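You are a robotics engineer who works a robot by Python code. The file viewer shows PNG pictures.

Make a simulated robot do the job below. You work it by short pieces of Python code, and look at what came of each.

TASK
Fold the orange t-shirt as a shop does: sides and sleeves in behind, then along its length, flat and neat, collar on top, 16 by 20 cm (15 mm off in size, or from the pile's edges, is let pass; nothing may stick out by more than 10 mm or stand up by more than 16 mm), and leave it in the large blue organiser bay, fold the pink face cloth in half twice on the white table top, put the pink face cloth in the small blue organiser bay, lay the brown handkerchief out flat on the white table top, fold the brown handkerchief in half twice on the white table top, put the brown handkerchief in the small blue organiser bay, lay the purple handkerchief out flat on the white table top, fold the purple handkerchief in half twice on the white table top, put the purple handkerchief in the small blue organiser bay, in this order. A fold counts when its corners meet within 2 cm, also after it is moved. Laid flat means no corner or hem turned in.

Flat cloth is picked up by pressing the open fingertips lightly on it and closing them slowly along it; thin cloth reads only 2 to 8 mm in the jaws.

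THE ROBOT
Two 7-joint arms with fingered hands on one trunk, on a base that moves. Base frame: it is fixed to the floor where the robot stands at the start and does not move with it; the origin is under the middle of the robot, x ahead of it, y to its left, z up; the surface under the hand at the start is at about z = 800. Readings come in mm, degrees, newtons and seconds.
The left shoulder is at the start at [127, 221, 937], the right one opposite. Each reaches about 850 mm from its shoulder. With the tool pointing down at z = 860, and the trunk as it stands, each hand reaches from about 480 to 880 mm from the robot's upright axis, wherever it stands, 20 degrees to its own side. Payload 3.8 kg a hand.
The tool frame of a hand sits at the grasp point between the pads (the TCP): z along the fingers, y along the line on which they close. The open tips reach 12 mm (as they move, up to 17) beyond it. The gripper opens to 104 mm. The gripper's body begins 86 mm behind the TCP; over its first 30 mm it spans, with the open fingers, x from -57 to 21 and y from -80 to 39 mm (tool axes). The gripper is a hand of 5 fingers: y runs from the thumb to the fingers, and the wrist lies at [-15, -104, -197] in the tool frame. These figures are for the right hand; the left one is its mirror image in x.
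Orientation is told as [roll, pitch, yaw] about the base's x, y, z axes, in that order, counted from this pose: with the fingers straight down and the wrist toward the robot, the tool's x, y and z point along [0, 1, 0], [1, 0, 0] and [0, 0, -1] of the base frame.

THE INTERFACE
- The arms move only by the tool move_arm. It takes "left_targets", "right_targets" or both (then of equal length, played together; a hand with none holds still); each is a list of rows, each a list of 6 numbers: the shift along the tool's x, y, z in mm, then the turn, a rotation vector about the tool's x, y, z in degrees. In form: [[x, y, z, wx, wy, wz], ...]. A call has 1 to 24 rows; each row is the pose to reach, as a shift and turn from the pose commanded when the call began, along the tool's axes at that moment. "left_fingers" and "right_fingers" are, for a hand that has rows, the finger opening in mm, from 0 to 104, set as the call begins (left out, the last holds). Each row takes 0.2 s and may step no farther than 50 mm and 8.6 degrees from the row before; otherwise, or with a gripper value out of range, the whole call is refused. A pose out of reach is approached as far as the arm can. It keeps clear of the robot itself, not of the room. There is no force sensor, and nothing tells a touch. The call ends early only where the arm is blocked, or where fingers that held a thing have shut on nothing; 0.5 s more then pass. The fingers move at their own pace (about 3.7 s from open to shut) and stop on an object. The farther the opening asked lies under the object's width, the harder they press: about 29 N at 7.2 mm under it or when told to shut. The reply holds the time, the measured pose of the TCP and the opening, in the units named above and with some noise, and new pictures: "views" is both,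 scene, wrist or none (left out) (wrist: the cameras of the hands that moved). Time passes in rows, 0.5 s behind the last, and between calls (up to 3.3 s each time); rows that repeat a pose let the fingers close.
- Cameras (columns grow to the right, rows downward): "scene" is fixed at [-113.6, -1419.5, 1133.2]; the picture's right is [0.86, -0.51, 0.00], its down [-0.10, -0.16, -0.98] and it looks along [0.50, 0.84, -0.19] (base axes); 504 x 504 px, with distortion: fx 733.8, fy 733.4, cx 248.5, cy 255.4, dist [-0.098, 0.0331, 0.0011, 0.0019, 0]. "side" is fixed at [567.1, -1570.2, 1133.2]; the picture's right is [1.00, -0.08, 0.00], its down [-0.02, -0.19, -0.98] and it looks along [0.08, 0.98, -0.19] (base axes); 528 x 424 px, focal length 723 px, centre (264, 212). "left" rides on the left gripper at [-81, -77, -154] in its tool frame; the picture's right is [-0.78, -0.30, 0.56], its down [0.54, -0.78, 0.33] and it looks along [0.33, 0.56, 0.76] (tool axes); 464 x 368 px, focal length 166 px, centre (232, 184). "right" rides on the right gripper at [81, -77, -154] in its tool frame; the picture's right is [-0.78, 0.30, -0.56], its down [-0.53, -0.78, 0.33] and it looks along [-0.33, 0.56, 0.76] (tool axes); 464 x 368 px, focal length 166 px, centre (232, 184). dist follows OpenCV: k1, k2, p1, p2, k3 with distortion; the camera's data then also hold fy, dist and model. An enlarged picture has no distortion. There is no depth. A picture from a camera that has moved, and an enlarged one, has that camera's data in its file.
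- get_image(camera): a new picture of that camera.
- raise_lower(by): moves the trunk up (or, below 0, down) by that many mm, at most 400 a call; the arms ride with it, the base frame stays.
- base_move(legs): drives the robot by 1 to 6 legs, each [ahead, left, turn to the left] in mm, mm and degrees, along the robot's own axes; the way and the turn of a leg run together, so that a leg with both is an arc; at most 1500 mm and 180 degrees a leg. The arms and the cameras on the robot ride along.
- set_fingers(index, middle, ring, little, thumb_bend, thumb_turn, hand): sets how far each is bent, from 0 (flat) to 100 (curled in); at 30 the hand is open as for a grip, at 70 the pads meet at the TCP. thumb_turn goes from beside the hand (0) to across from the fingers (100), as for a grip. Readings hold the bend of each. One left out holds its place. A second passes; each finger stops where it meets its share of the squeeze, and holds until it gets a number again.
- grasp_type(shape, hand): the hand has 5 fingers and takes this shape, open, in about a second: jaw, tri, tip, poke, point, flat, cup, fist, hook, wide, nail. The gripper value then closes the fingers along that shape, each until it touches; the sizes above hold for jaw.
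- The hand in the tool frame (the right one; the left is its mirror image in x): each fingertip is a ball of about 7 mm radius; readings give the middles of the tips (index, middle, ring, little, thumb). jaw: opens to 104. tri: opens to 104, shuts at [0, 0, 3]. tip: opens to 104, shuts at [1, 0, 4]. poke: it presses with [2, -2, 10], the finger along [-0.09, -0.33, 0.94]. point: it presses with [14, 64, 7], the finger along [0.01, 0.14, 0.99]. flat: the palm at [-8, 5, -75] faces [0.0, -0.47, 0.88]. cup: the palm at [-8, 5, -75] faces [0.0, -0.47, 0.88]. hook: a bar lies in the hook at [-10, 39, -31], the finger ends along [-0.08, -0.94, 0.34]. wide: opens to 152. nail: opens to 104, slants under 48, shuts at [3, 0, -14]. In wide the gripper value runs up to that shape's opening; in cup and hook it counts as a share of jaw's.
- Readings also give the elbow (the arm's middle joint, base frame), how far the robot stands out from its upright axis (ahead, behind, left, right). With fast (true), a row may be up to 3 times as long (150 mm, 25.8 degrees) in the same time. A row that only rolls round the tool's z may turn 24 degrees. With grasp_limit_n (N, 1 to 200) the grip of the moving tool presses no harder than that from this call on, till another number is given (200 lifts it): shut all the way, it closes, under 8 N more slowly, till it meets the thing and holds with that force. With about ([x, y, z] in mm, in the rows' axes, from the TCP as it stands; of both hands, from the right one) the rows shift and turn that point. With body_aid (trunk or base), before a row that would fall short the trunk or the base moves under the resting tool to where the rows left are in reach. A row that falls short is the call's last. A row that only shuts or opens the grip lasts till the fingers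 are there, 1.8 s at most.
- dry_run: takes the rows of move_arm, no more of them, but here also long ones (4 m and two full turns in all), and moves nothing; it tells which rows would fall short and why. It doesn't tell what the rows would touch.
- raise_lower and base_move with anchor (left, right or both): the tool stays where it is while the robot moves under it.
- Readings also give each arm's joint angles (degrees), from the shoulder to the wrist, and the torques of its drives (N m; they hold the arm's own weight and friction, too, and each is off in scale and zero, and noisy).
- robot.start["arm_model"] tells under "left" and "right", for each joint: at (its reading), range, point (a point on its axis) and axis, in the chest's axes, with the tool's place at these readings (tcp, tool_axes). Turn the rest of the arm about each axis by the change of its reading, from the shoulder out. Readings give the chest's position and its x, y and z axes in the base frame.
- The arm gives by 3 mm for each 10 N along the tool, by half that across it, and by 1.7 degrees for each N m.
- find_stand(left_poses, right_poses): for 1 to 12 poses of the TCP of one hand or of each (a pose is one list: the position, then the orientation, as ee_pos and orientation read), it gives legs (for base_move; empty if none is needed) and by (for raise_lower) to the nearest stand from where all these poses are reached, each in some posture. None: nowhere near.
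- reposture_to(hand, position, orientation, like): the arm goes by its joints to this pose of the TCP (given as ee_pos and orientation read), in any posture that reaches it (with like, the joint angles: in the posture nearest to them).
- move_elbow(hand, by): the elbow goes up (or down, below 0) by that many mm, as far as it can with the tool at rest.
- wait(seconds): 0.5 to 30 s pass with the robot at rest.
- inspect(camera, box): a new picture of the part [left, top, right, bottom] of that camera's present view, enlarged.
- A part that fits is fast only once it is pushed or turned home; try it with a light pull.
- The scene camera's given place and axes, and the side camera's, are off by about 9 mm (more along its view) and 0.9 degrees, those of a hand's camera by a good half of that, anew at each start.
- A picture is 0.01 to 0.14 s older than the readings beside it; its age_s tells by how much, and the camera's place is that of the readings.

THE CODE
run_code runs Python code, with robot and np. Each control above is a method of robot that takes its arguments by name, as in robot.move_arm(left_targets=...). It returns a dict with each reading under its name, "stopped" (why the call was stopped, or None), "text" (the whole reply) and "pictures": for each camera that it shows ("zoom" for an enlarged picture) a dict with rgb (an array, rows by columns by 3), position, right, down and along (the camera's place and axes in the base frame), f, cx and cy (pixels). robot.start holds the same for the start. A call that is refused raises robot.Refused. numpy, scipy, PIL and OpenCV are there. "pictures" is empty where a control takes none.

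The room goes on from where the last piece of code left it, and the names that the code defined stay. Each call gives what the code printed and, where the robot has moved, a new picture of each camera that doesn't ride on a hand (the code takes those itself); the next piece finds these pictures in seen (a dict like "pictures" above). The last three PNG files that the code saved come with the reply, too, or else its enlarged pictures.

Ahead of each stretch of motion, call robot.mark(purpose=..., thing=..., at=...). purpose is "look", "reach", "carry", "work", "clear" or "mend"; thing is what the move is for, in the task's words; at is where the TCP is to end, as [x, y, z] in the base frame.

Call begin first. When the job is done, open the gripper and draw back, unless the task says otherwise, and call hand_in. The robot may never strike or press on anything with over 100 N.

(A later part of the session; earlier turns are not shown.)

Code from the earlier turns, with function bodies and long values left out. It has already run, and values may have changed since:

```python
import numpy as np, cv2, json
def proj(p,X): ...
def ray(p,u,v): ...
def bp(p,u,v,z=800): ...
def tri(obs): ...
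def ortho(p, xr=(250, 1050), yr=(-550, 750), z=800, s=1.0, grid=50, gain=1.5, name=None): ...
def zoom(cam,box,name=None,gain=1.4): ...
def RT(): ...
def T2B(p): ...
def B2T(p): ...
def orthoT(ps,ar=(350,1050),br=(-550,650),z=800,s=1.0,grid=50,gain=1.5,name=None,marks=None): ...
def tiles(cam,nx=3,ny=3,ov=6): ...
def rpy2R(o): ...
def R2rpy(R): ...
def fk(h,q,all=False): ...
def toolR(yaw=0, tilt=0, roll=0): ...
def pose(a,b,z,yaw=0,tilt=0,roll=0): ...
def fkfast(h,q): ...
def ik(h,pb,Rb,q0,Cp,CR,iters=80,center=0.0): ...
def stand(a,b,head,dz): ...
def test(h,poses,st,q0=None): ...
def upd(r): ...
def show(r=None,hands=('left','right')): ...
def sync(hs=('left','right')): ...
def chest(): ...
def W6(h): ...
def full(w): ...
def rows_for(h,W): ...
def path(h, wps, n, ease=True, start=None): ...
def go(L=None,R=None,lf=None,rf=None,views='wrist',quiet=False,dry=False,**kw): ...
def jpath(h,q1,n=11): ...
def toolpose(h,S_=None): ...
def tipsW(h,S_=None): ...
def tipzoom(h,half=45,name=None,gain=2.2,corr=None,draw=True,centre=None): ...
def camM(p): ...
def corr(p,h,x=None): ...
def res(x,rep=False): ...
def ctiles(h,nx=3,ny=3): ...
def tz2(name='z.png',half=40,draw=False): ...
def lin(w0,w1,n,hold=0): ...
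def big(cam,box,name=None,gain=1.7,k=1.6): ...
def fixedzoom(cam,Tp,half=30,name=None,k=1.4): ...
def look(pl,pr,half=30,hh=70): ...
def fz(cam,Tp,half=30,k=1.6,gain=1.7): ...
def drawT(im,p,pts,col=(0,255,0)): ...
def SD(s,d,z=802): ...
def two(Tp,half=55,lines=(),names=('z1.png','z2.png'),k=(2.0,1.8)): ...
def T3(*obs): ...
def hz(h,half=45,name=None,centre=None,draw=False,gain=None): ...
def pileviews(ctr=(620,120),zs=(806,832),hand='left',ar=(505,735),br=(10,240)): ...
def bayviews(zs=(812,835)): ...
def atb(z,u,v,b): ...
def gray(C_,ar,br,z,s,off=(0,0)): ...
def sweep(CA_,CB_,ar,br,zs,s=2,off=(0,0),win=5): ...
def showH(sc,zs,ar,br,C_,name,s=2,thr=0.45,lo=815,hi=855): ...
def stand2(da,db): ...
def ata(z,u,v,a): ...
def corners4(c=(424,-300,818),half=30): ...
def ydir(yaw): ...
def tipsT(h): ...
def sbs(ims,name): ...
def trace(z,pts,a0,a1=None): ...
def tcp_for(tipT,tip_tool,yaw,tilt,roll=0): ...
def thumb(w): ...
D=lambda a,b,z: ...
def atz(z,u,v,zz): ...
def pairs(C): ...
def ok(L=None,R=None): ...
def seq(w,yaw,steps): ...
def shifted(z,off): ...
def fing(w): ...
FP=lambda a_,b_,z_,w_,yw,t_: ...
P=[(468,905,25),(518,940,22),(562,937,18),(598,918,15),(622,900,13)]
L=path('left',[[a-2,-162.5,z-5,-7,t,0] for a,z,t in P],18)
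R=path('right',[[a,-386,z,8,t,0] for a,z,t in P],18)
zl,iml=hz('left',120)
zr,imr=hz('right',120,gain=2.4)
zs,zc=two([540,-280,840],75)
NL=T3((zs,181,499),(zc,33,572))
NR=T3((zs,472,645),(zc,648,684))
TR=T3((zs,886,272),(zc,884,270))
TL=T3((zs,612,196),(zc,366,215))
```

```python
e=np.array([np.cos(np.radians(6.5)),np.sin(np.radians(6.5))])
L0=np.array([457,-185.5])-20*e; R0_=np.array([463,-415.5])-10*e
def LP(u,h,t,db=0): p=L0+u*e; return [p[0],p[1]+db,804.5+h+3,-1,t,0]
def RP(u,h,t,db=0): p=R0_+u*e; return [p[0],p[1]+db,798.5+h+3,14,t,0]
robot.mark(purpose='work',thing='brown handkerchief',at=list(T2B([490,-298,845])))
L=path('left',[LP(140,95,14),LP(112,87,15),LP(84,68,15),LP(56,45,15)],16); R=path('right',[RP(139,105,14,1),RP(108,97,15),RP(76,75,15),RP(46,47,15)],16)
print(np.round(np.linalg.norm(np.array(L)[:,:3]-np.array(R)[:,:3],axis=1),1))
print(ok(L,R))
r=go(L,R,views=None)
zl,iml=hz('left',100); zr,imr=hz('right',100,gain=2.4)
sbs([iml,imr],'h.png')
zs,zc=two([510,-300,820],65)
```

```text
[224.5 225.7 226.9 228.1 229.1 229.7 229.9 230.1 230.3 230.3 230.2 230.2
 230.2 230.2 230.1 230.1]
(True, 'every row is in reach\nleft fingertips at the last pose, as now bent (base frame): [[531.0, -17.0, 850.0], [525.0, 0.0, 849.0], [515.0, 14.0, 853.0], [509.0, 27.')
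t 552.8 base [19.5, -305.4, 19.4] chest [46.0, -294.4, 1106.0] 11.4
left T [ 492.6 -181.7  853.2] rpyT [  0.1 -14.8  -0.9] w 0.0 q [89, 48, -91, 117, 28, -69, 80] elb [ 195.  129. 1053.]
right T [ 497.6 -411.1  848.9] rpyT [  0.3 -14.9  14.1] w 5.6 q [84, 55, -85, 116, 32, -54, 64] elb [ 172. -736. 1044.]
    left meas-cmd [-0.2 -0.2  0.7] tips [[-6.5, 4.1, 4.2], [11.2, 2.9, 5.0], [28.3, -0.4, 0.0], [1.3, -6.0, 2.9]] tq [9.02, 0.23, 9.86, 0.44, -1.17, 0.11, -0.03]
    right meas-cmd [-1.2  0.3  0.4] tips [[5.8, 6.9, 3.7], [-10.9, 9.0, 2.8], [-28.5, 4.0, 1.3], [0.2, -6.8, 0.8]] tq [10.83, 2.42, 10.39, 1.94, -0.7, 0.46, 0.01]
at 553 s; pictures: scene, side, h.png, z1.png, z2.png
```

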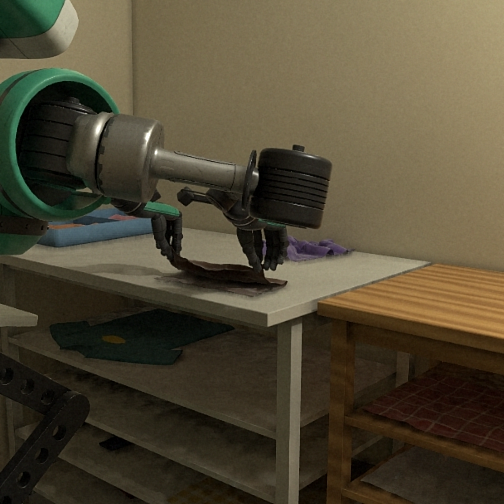

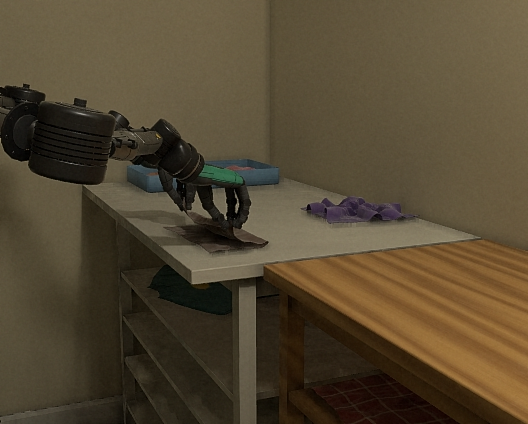

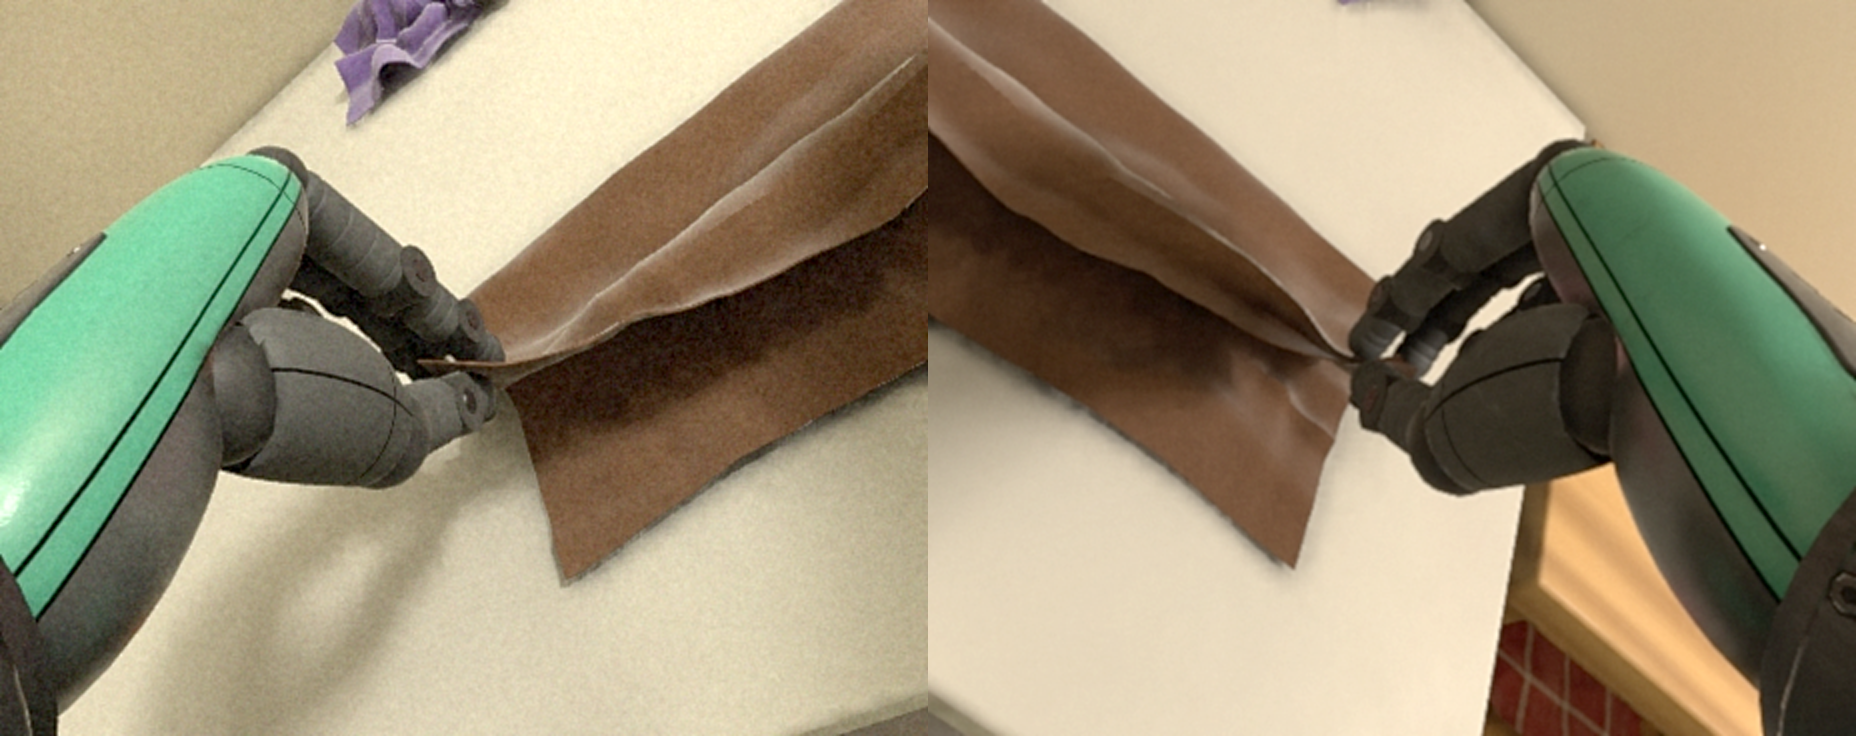

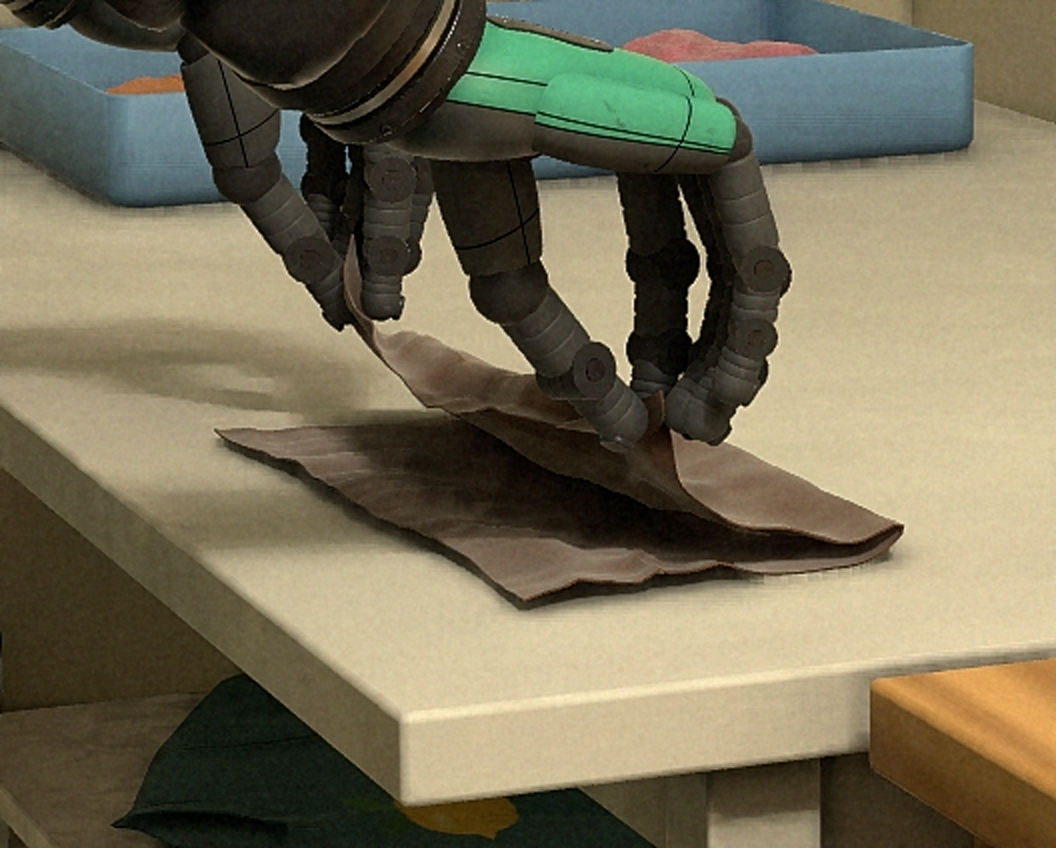

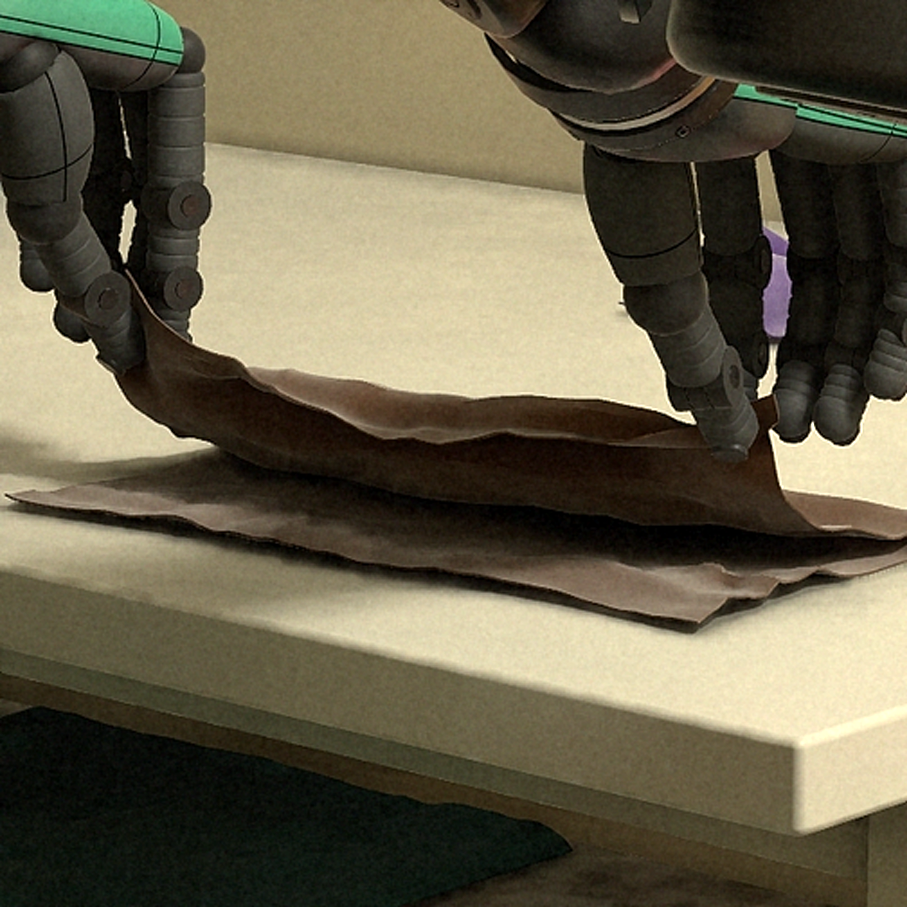

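```python
NL=T3((zs,215,431),(zc,5,494)); NR=T3((zs,525,603),(zc,697,627))
print('left cam',atz(zl,566/2,580/2,808.5),' edge',atz(zl,900/2,372/2,808))
print('right cam',atz(zr,(1296-928)/2,567/2,801),' edge',atz(zr,(960-928)/2,335/2,801))
print('fold R side',atb(zs,903,533,-418))
print('fold Lcam',[atz(zl,u/2,v/2,812) for u,v in [(470,298),(650,165),(850,5)]])
print('fold Rcam',[atz(zr,(u-928)/2,v/2,807) for u,v in [(1372,280),(1200,140),(1020,0)]])
TR=T3((zs,660,392),(zc,773,395)); TL=T3((zs,354,236),(zc,120,258))
print('thumb R',); T3((zs,626,422),(zc,732,432)); print(np.round(tipsT('right')[4],1))
print('thumb L',); T3((zs,337,305),(zc,120,348)); print(np.round(tipsT('left')[4],1))
```

```text
[ 441.5 -176.5  801.7] [array([-0.2, -1.6]), array([0.5, 1.6])]
[ 458.6 -435.6  800.5] [array([-0.2, -0.6]), array([0.4, 0.4])]
left cam [ 444.  -175.2  808.5]  edge [ 455.8 -281.2  808. ]
right cam [ 455.4 -432.1  801. ]  edge [ 448.  -314.4  801. ]
fold R side [ 585. -418.  805.]
fold Lcam [array([ 562.9, -168.4,  812. ]), array([ 568.1, -260.9,  812. ]), array([ 578.2, -348.5,  812. ])]
fold Rcam [array([ 575.8, -402.8,  807. ]), array([ 568. , -307.6,  807. ]), array([ 558.2, -224.4,  807. ])]
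[ 505.3 -423.3  855.9] [array([-0.2, -1.4]), array([0.5, 1.3])]
[ 491.9 -174.9  865.5] [array([-0.1, -6.8]), array([0.8, 7.2])]
thumb R
[ 498.  -414.6  845.7] [array([-0.2, -0.3]), array([0.4, 0.1])]
[ 491.3 -412.4  846.4]
thumb L
[ 482.4 -184.3  842.1] [array([-0.2, -0.4]), array([0.4, 0.2])]
[ 487.6 -180.3  848.9]
at 553 s; pictures: none, as the robot has not moved
```

```python
robot.mark(purpose='work',thing='brown handkerchief',at=list(T2B([464,-300,815])))
L=path('left',[[478,-182.5,836,-2,12,0],[468,-183.2,824,-3,9,0],[465,-183.5,819,-3,7,0]],9); R=path('right',[[480,-414.5,830,13,12,0],[468,-416,817,12,9,0],[464.5,-416.5,812,12,7,0]],9)
print(ok(L,R))
r=go(L,R,views=None)
zl,iml=hz('left',60); zr,imr=hz('right',60,gain=2.4)
sbs([iml,imr],'h.png')
zs,zc=two([500,-300,810],62)
```

```text
(True, 'every row is in reach\nleft fingertips at the last pose, as now bent (base frame): [[505.0, -28.0, 816.0], [499.0, -11.0, 815.0], [490.0, 4.0, 819.0], [487.0, 17')
t 555.0 base [19.5, -305.4, 19.4] chest [45.9, -294.5, 1106.0] 11.4
left T [ 464.2 -184.   820.3] rpyT [-0.2 -7.  -2.9] w 0.0 q [87, 49, -91, 117, 34, -68, 76] elb [ 191.  130. 1046.]
right T [ 463.8 -416.   812.8] rpyT [ 0.1 -7.  12. ] w 5.6 q [82, 55, -86, 118, 36, -60, 64] elb [ 171. -736. 1037.]
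    left meas-cmd [-0.8 -0.5  1.3] tips [[-6.5, 4.1, 4.2], [11.2, 2.9, 5.0], [28.3, -0.4, 0.0], [1.3, -6.0, 2.9]] tq [8.54, 0.22, 9.11, 0.48, -0.92, 0.05, -0.03]
    right meas-cmd [-0.7  0.5  0.8] tips [[5.8, 6.9, 3.7], [-10.9, 9.0, 2.8], [-28.5, 4.0, 1.3], [0.1, -5.9, 1.0]] tq [9.89, 2.49, 10.06, 2.06, -0.79, 0.5, 0.1]
at 555 s; pictures: scene, side, h.png, z1.png, z2.png
```

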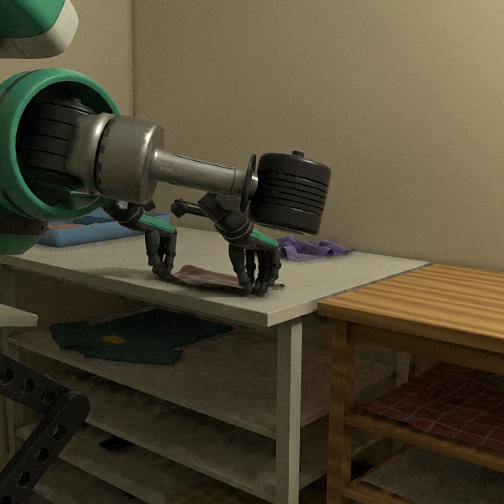

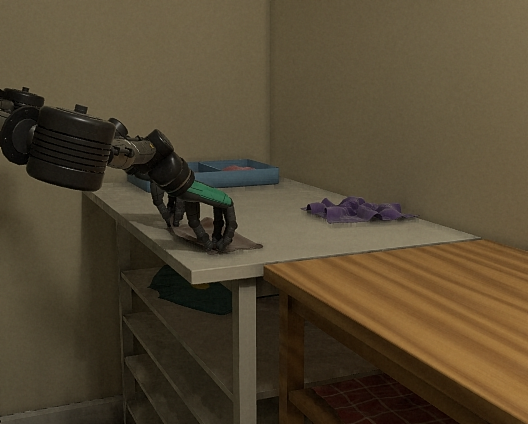

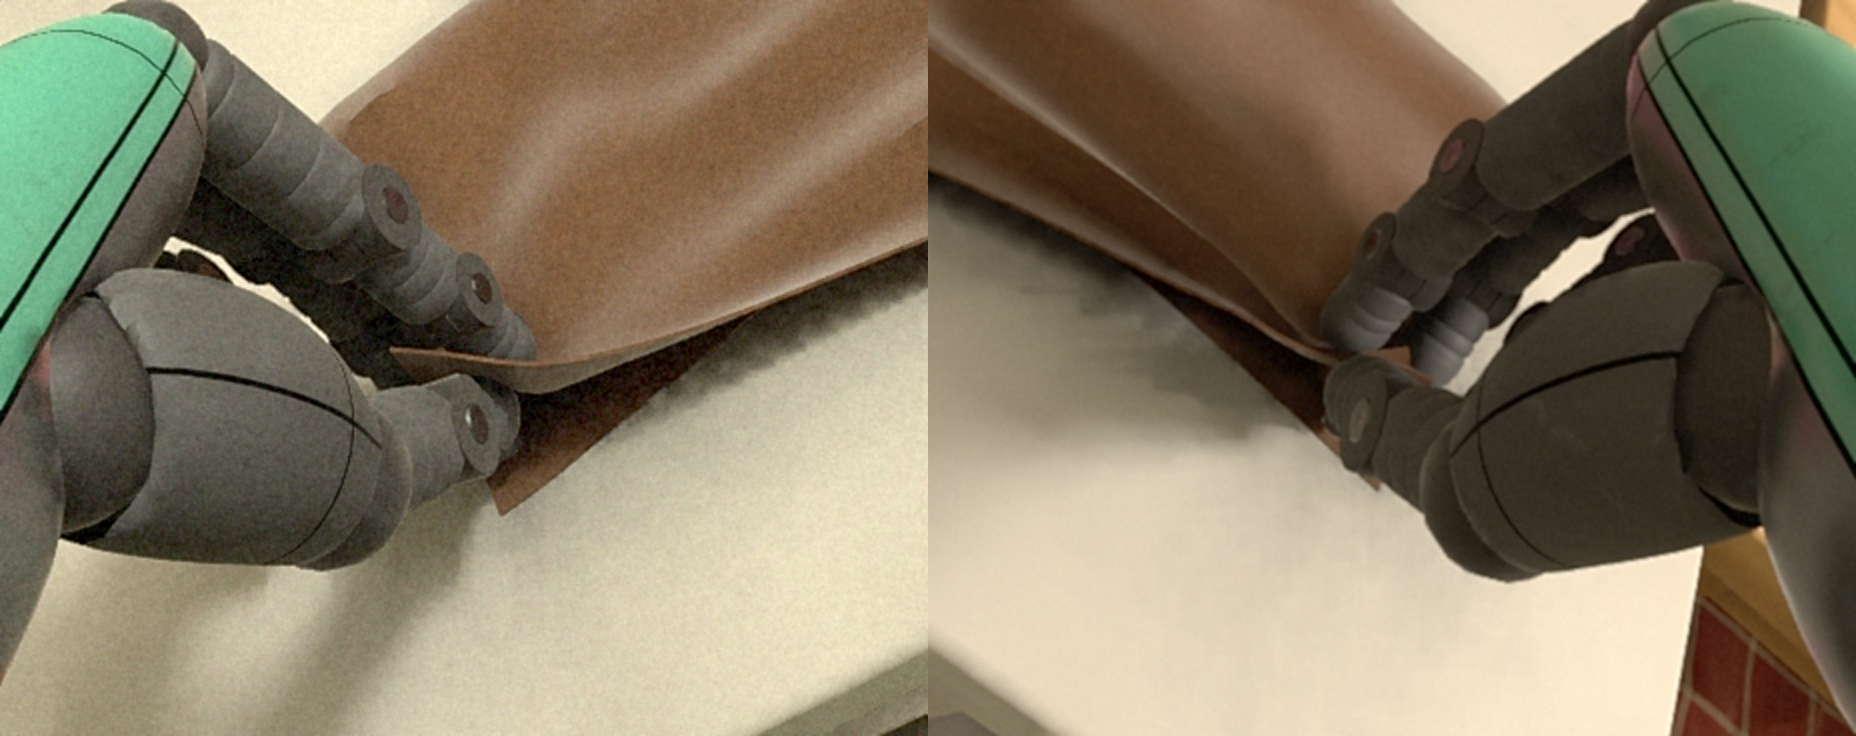

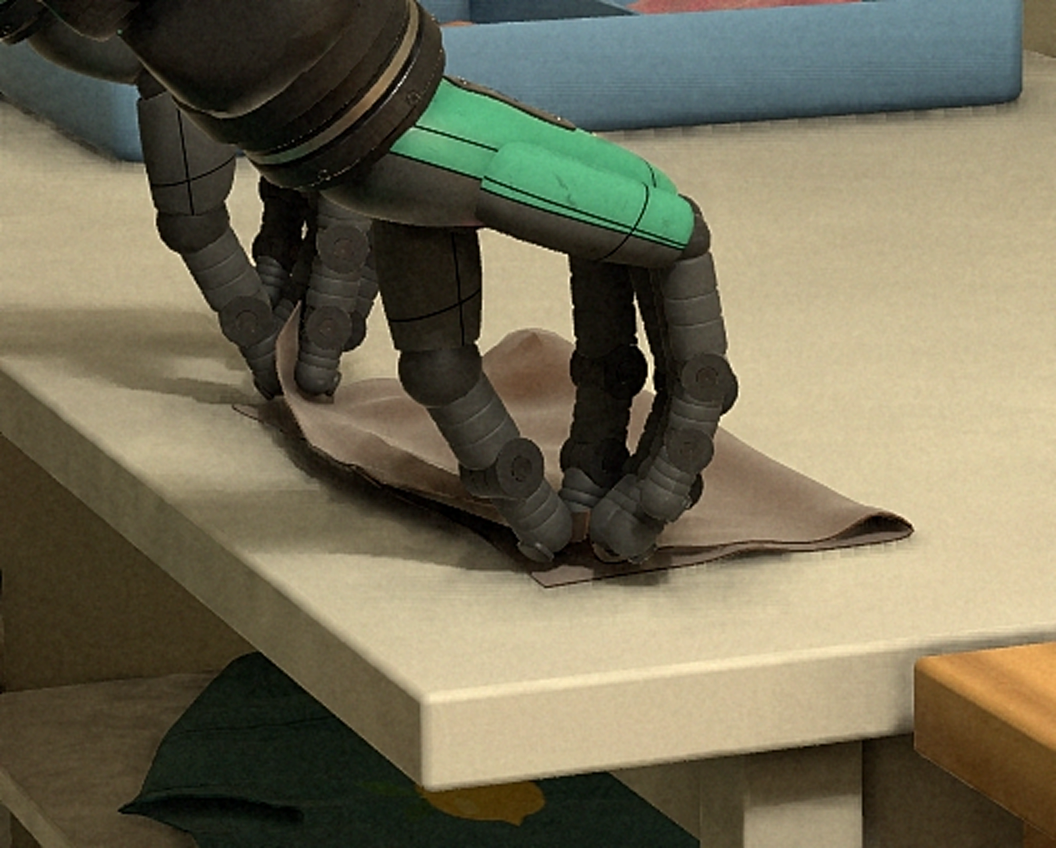

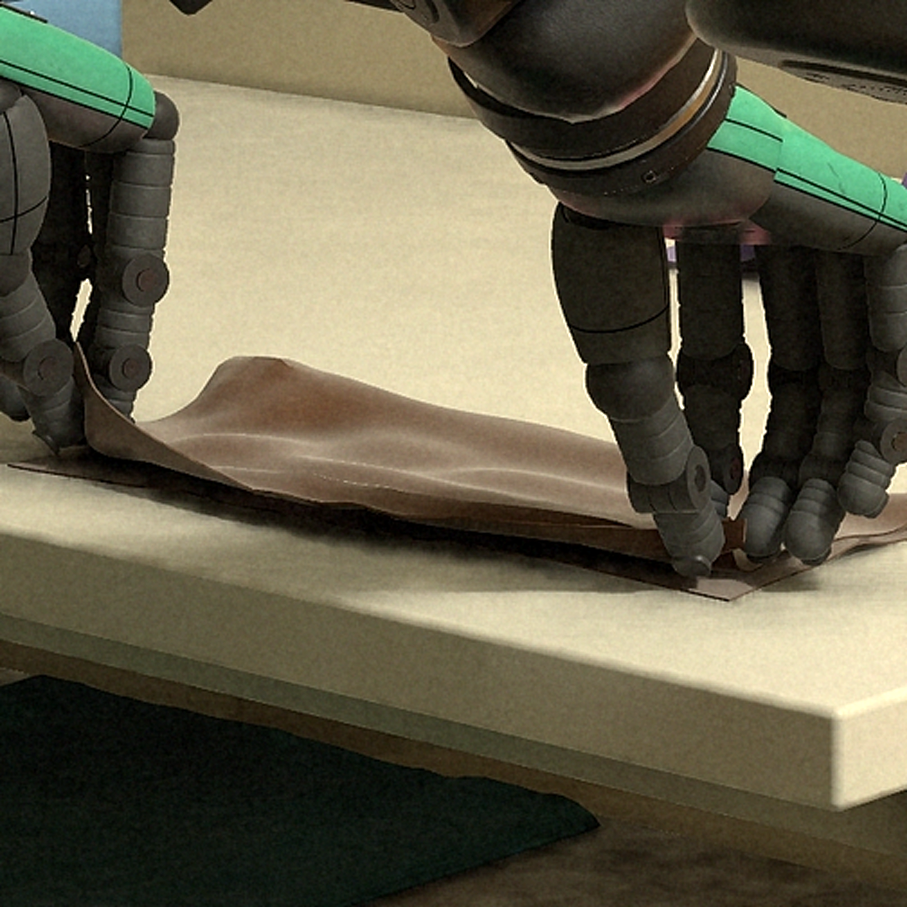

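```python
NL=T3((zs,232,406),(zc,8,465)); NR=T3((zs,546,587),(zc,731,600))
print('left cam',atz(zl,502/2,515/2,808.5),' edge',atz(zl,740/2,322/2,808))
print('right cam',atz(zr,(1379-928)/2,490/2,801),' edge',atz(zr,(1150-928)/2,285/2,801))
print('fold L top'); T3((zs,530,328),(zc,240,356))
print('fold R side',atb(zs,913,528,-418))
TR=T3((zs,588,513),(zc,745,520))
print('mid edge'); T3((zs,355,466),(zc,325,501))
print('thumb R',); T3((zs,545,538),(zc,695,548)); print(np.round(tipsT('right')[4],1))
print('thumb L',); T3((zs,272,380),(zc,62,425)); print(np.round(tipsT('left')[4],1))
```

```text
[ 443.3 -175.5  798. ] [array([-0.2, -0.3]), array([0.4, 0.2])]
[ 456. -438.  799.] [array([-0.2, -1.5]), array([0.5, 1.4])]
left cam [ 443.7 -176.9  808.5]  edge [ 451.1 -231.2  808. ]
right cam [ 450.8 -431.6  801. ]  edge [ 452.9 -373.4  801. ]
fold L top
[ 547.4 -164.9  812.8] [array([-0.2, -0.7]), array([0.4, 0.6])]
fold R side [ 573. -418.  799.]
[ 471.4 -429.6  816.2] [array([-0.2, -1.5]), array([0.5, 1.3])]
mid edge
[ 444.6 -302.3  805.8] [array([-0.1, -3.2]), array([0.6, 3.3])]
thumb R
[ 462.1 -420.5  808.5] [array([-0.1, -2.9]), array([0.6, 2.9])]
[ 458.2 -417.1  811.1]
thumb L
[ 453.1 -188.1  809. ] [array([-0.1, -3.4]), array([0.6, 3.6])]
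[ 458.6 -182.5  816.7]
at 555 s; pictures: none, as the robot has not moved
```

```python
robot.mark(purpose='clear',thing='brown handkerchief',at=list(T2B([450,-300,850])))
ws=[3,9,16,23,29,33,34]
L=[FP(472.5,-184,815-0.15*i,w,-3,7-7*min(1,(i+1)/4)) for i,w in enumerate(ws)]
R=[FP(471-0.2*i,-415,808.5-0.15*i,w,12,7-7*min(1,(i+1)/4)) for i,w in enumerate(ws)]
L+=list(path('left',[L[-1]+D(-1,0,10),L[-1]+np.array([-8,2,45,0,8,0])],6,start=L[-1])); R+=list(path('right',[R[-1]+D(-1,0,10),R[-1]+np.array([-8,-2,45,0,8,0])],6,start=R[-1]))
print(ok(L,R))
r=go(L,R,lf=34,rf=34,views=None,grasp_limit_n=12)
zl,iml=hz('left',100); zr,imr=hz('right',100,gain=2.4)
sbs([iml,imr],'h.png')
zs,zc=two([500,-300,810],62)
```

```text
(True, 'every row is in reach\nleft fingertips at the last pose, as now bent (base frame): [[480.0, -34.0, 860.0], [475.0, -17.0, 859.0], [466.0, -2.0, 863.0], [462.0, 1')
t 558.1 base [19.5, -305.4, 19.4] chest [45.8, -294.5, 1105.7] 11.4
left T [ 439.  -181.   863.1] rpyT [-0.1 -7.9 -3. ] w 33.3 q [91, 53, -89, 125, 37, -74, 77] elb [ 181.  144. 1063.]
right T [ 436.7 -422.   857.2] rpyT [ 0.2 -7.9 11.8] w 33.3 q [86, 60, -84, 127, 40, -64, 65] elb [ 155. -752. 1055.]
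    left meas-cmd [-0.8 -0.3  0. ] tips [[-5.4, 24.2, 3.2], [11.0, 23.9, 4.1], [28.1, 24.2, 0.6], [0.0, -24.7, 3.7]] tq [8.54, 0.17, 10.01, 0.4, -1.09, 0.1, 0.02]
    right meas-cmd [-0.9  0.2  0.6] tips [[5.7, 24.2, 4.4], [-10.3, 23.7, 3.0], [-27.5, 24.1, 1.0], [-0.6, -24.2, 2.5]] tq [9.69, 2.16, 10.11, 1.27, -0.68, 0.44, 0.02]
at 558 s; pictures: scene, side, h.png, z1.png, z2.png
```

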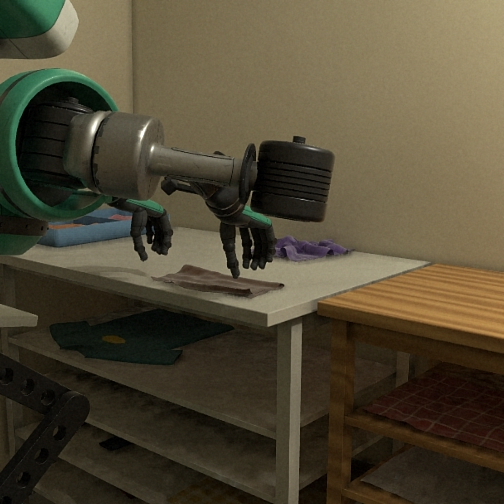

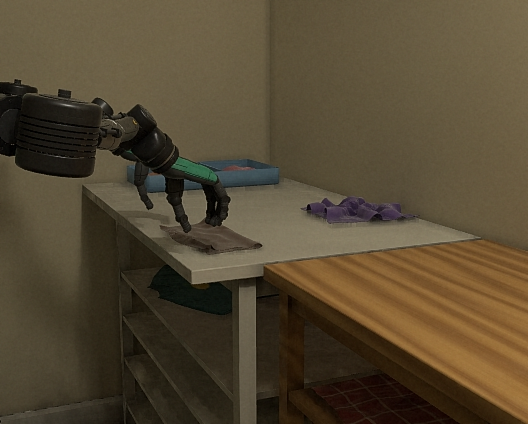

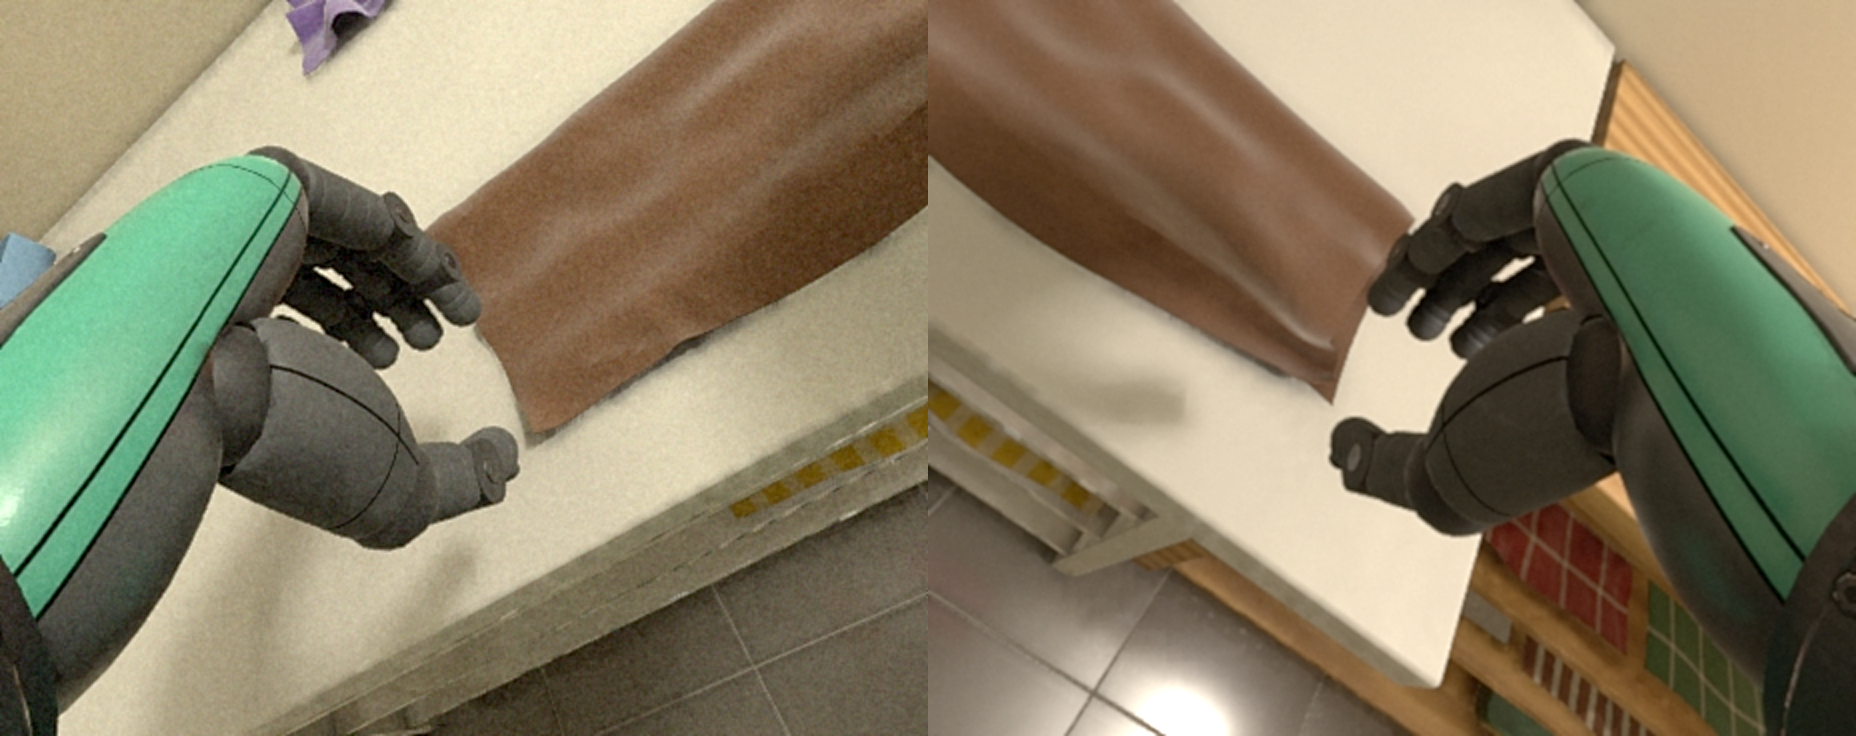

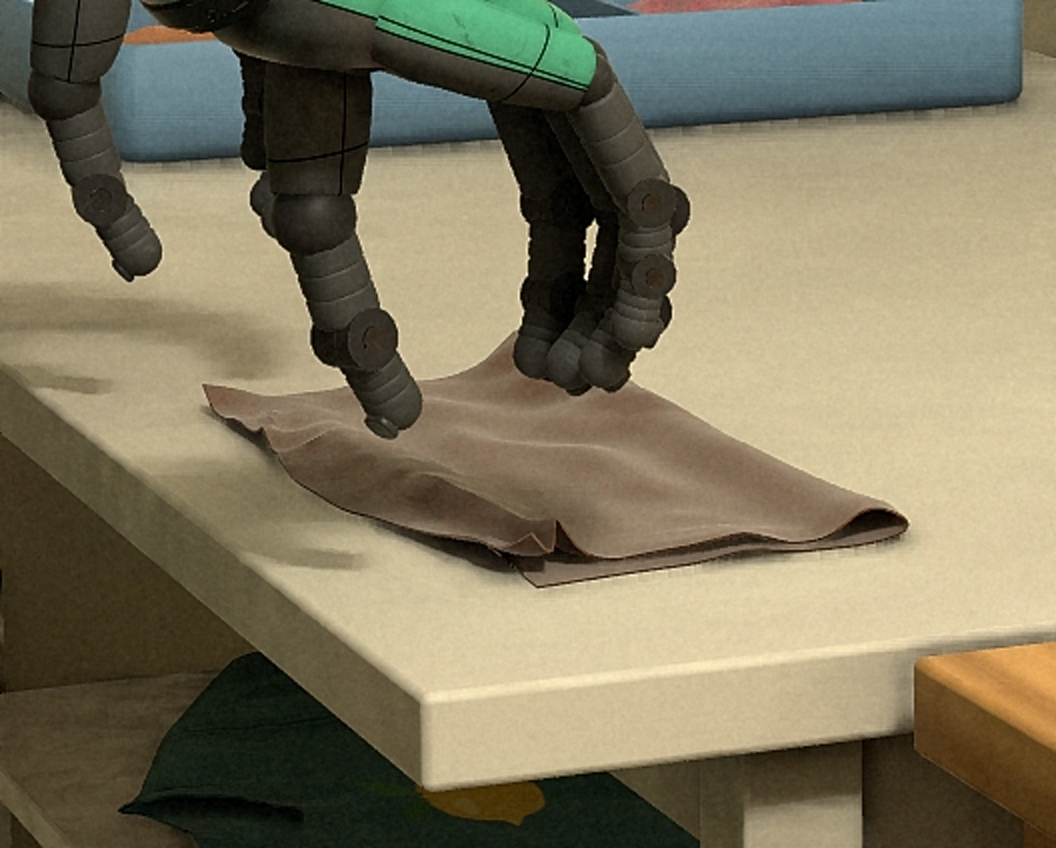

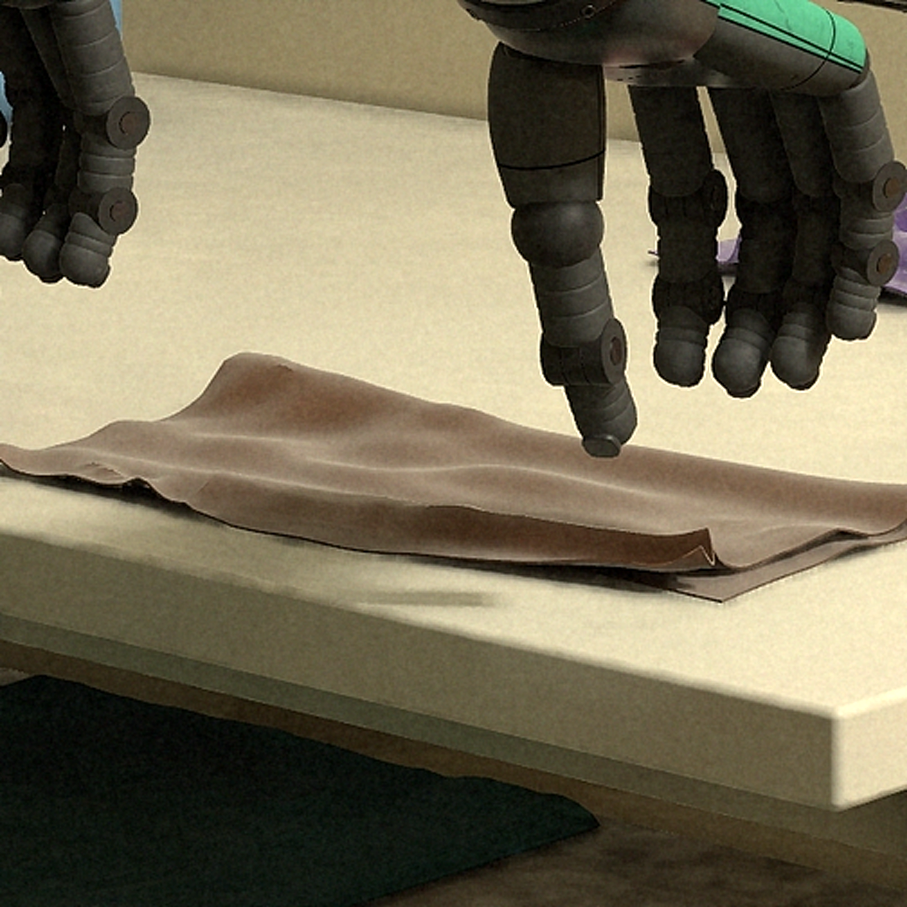

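```python
TR=T3((zs,555,520),(zc,708,528)); NR=T3((zs,538,587),(zc,722,601)); print(np.linalg.norm(TR-NR))
zs2,ims=fz('side',[440,-178,805],22,k=1.5,gain=2.0); zc2,imc=fz('scene',[440,-178,805],24,k=1.4,gain=2.0); sbs([ims,imc],'z2.png'); print(ims.shape)
tl=ctiles('left'); tr=ctiles('right')
a=orthoT(tl,(390,620),(-470,-130),808,2.6,20,2.4); b=orthoT(tr,(390,620),(-470,-130),802,2.6,20,2.2)
sbs([a,b],'o.png')
```

```text
[ 464.1 -423.1  813.9] [array([-0.1, -2.8]), array([0.6, 2.8])]
[ 454.2 -436.5  798.8] [array([-0.2, -1.5]), array([0.5, 1.4])]
22.46078326299001
(636, 792, 3)
at 558 s; pictures: z2.png, o.png
```

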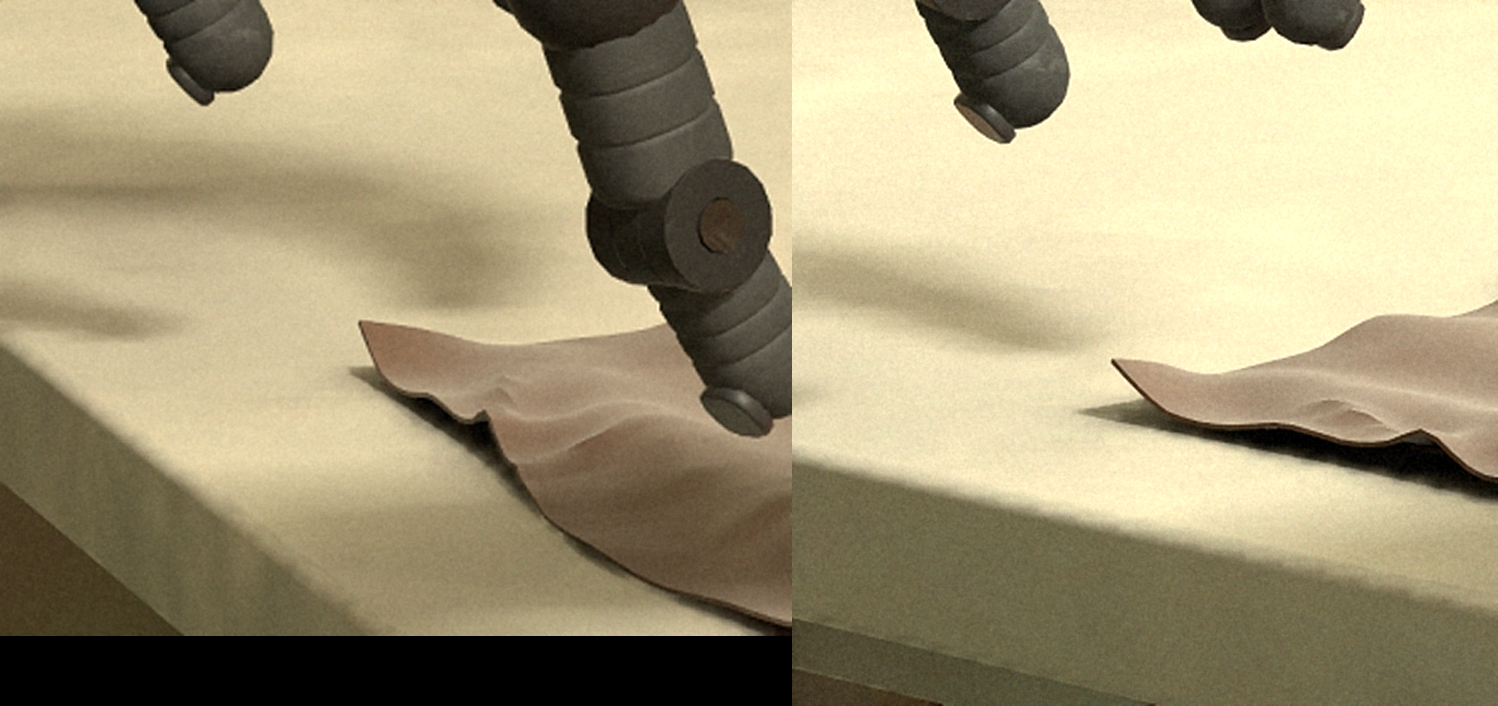

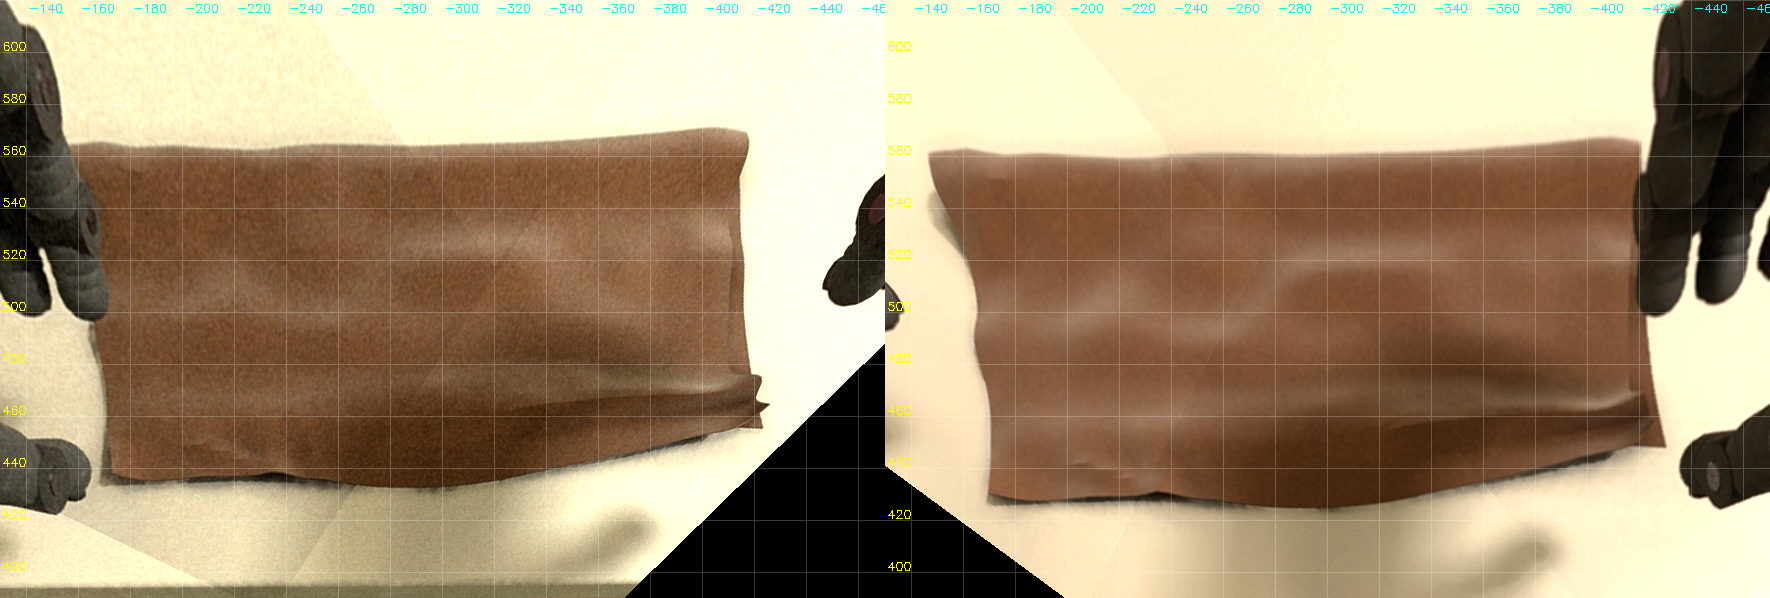

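```python
zs2,ims=fz('side',[458,-425,805],14,k=1.6,gain=2.0); zc2,imc=fz('scene',[458,-425,805],15,k=1.5,gain=2.0); sbs([ims,imc],'z2.png'); print(ims.shape,imc.shape)
zr,imr=hz('right',22,centre=[458,-423,805],gain=2.6); zl,iml=hz('left',16,centre=[458,-423,812],gain=2.6); sbs([iml,imr],'h.png')
```

```text
(678, 845, 3) (756, 756, 3)
at 558 s; pictures: z2.png, h.png
```

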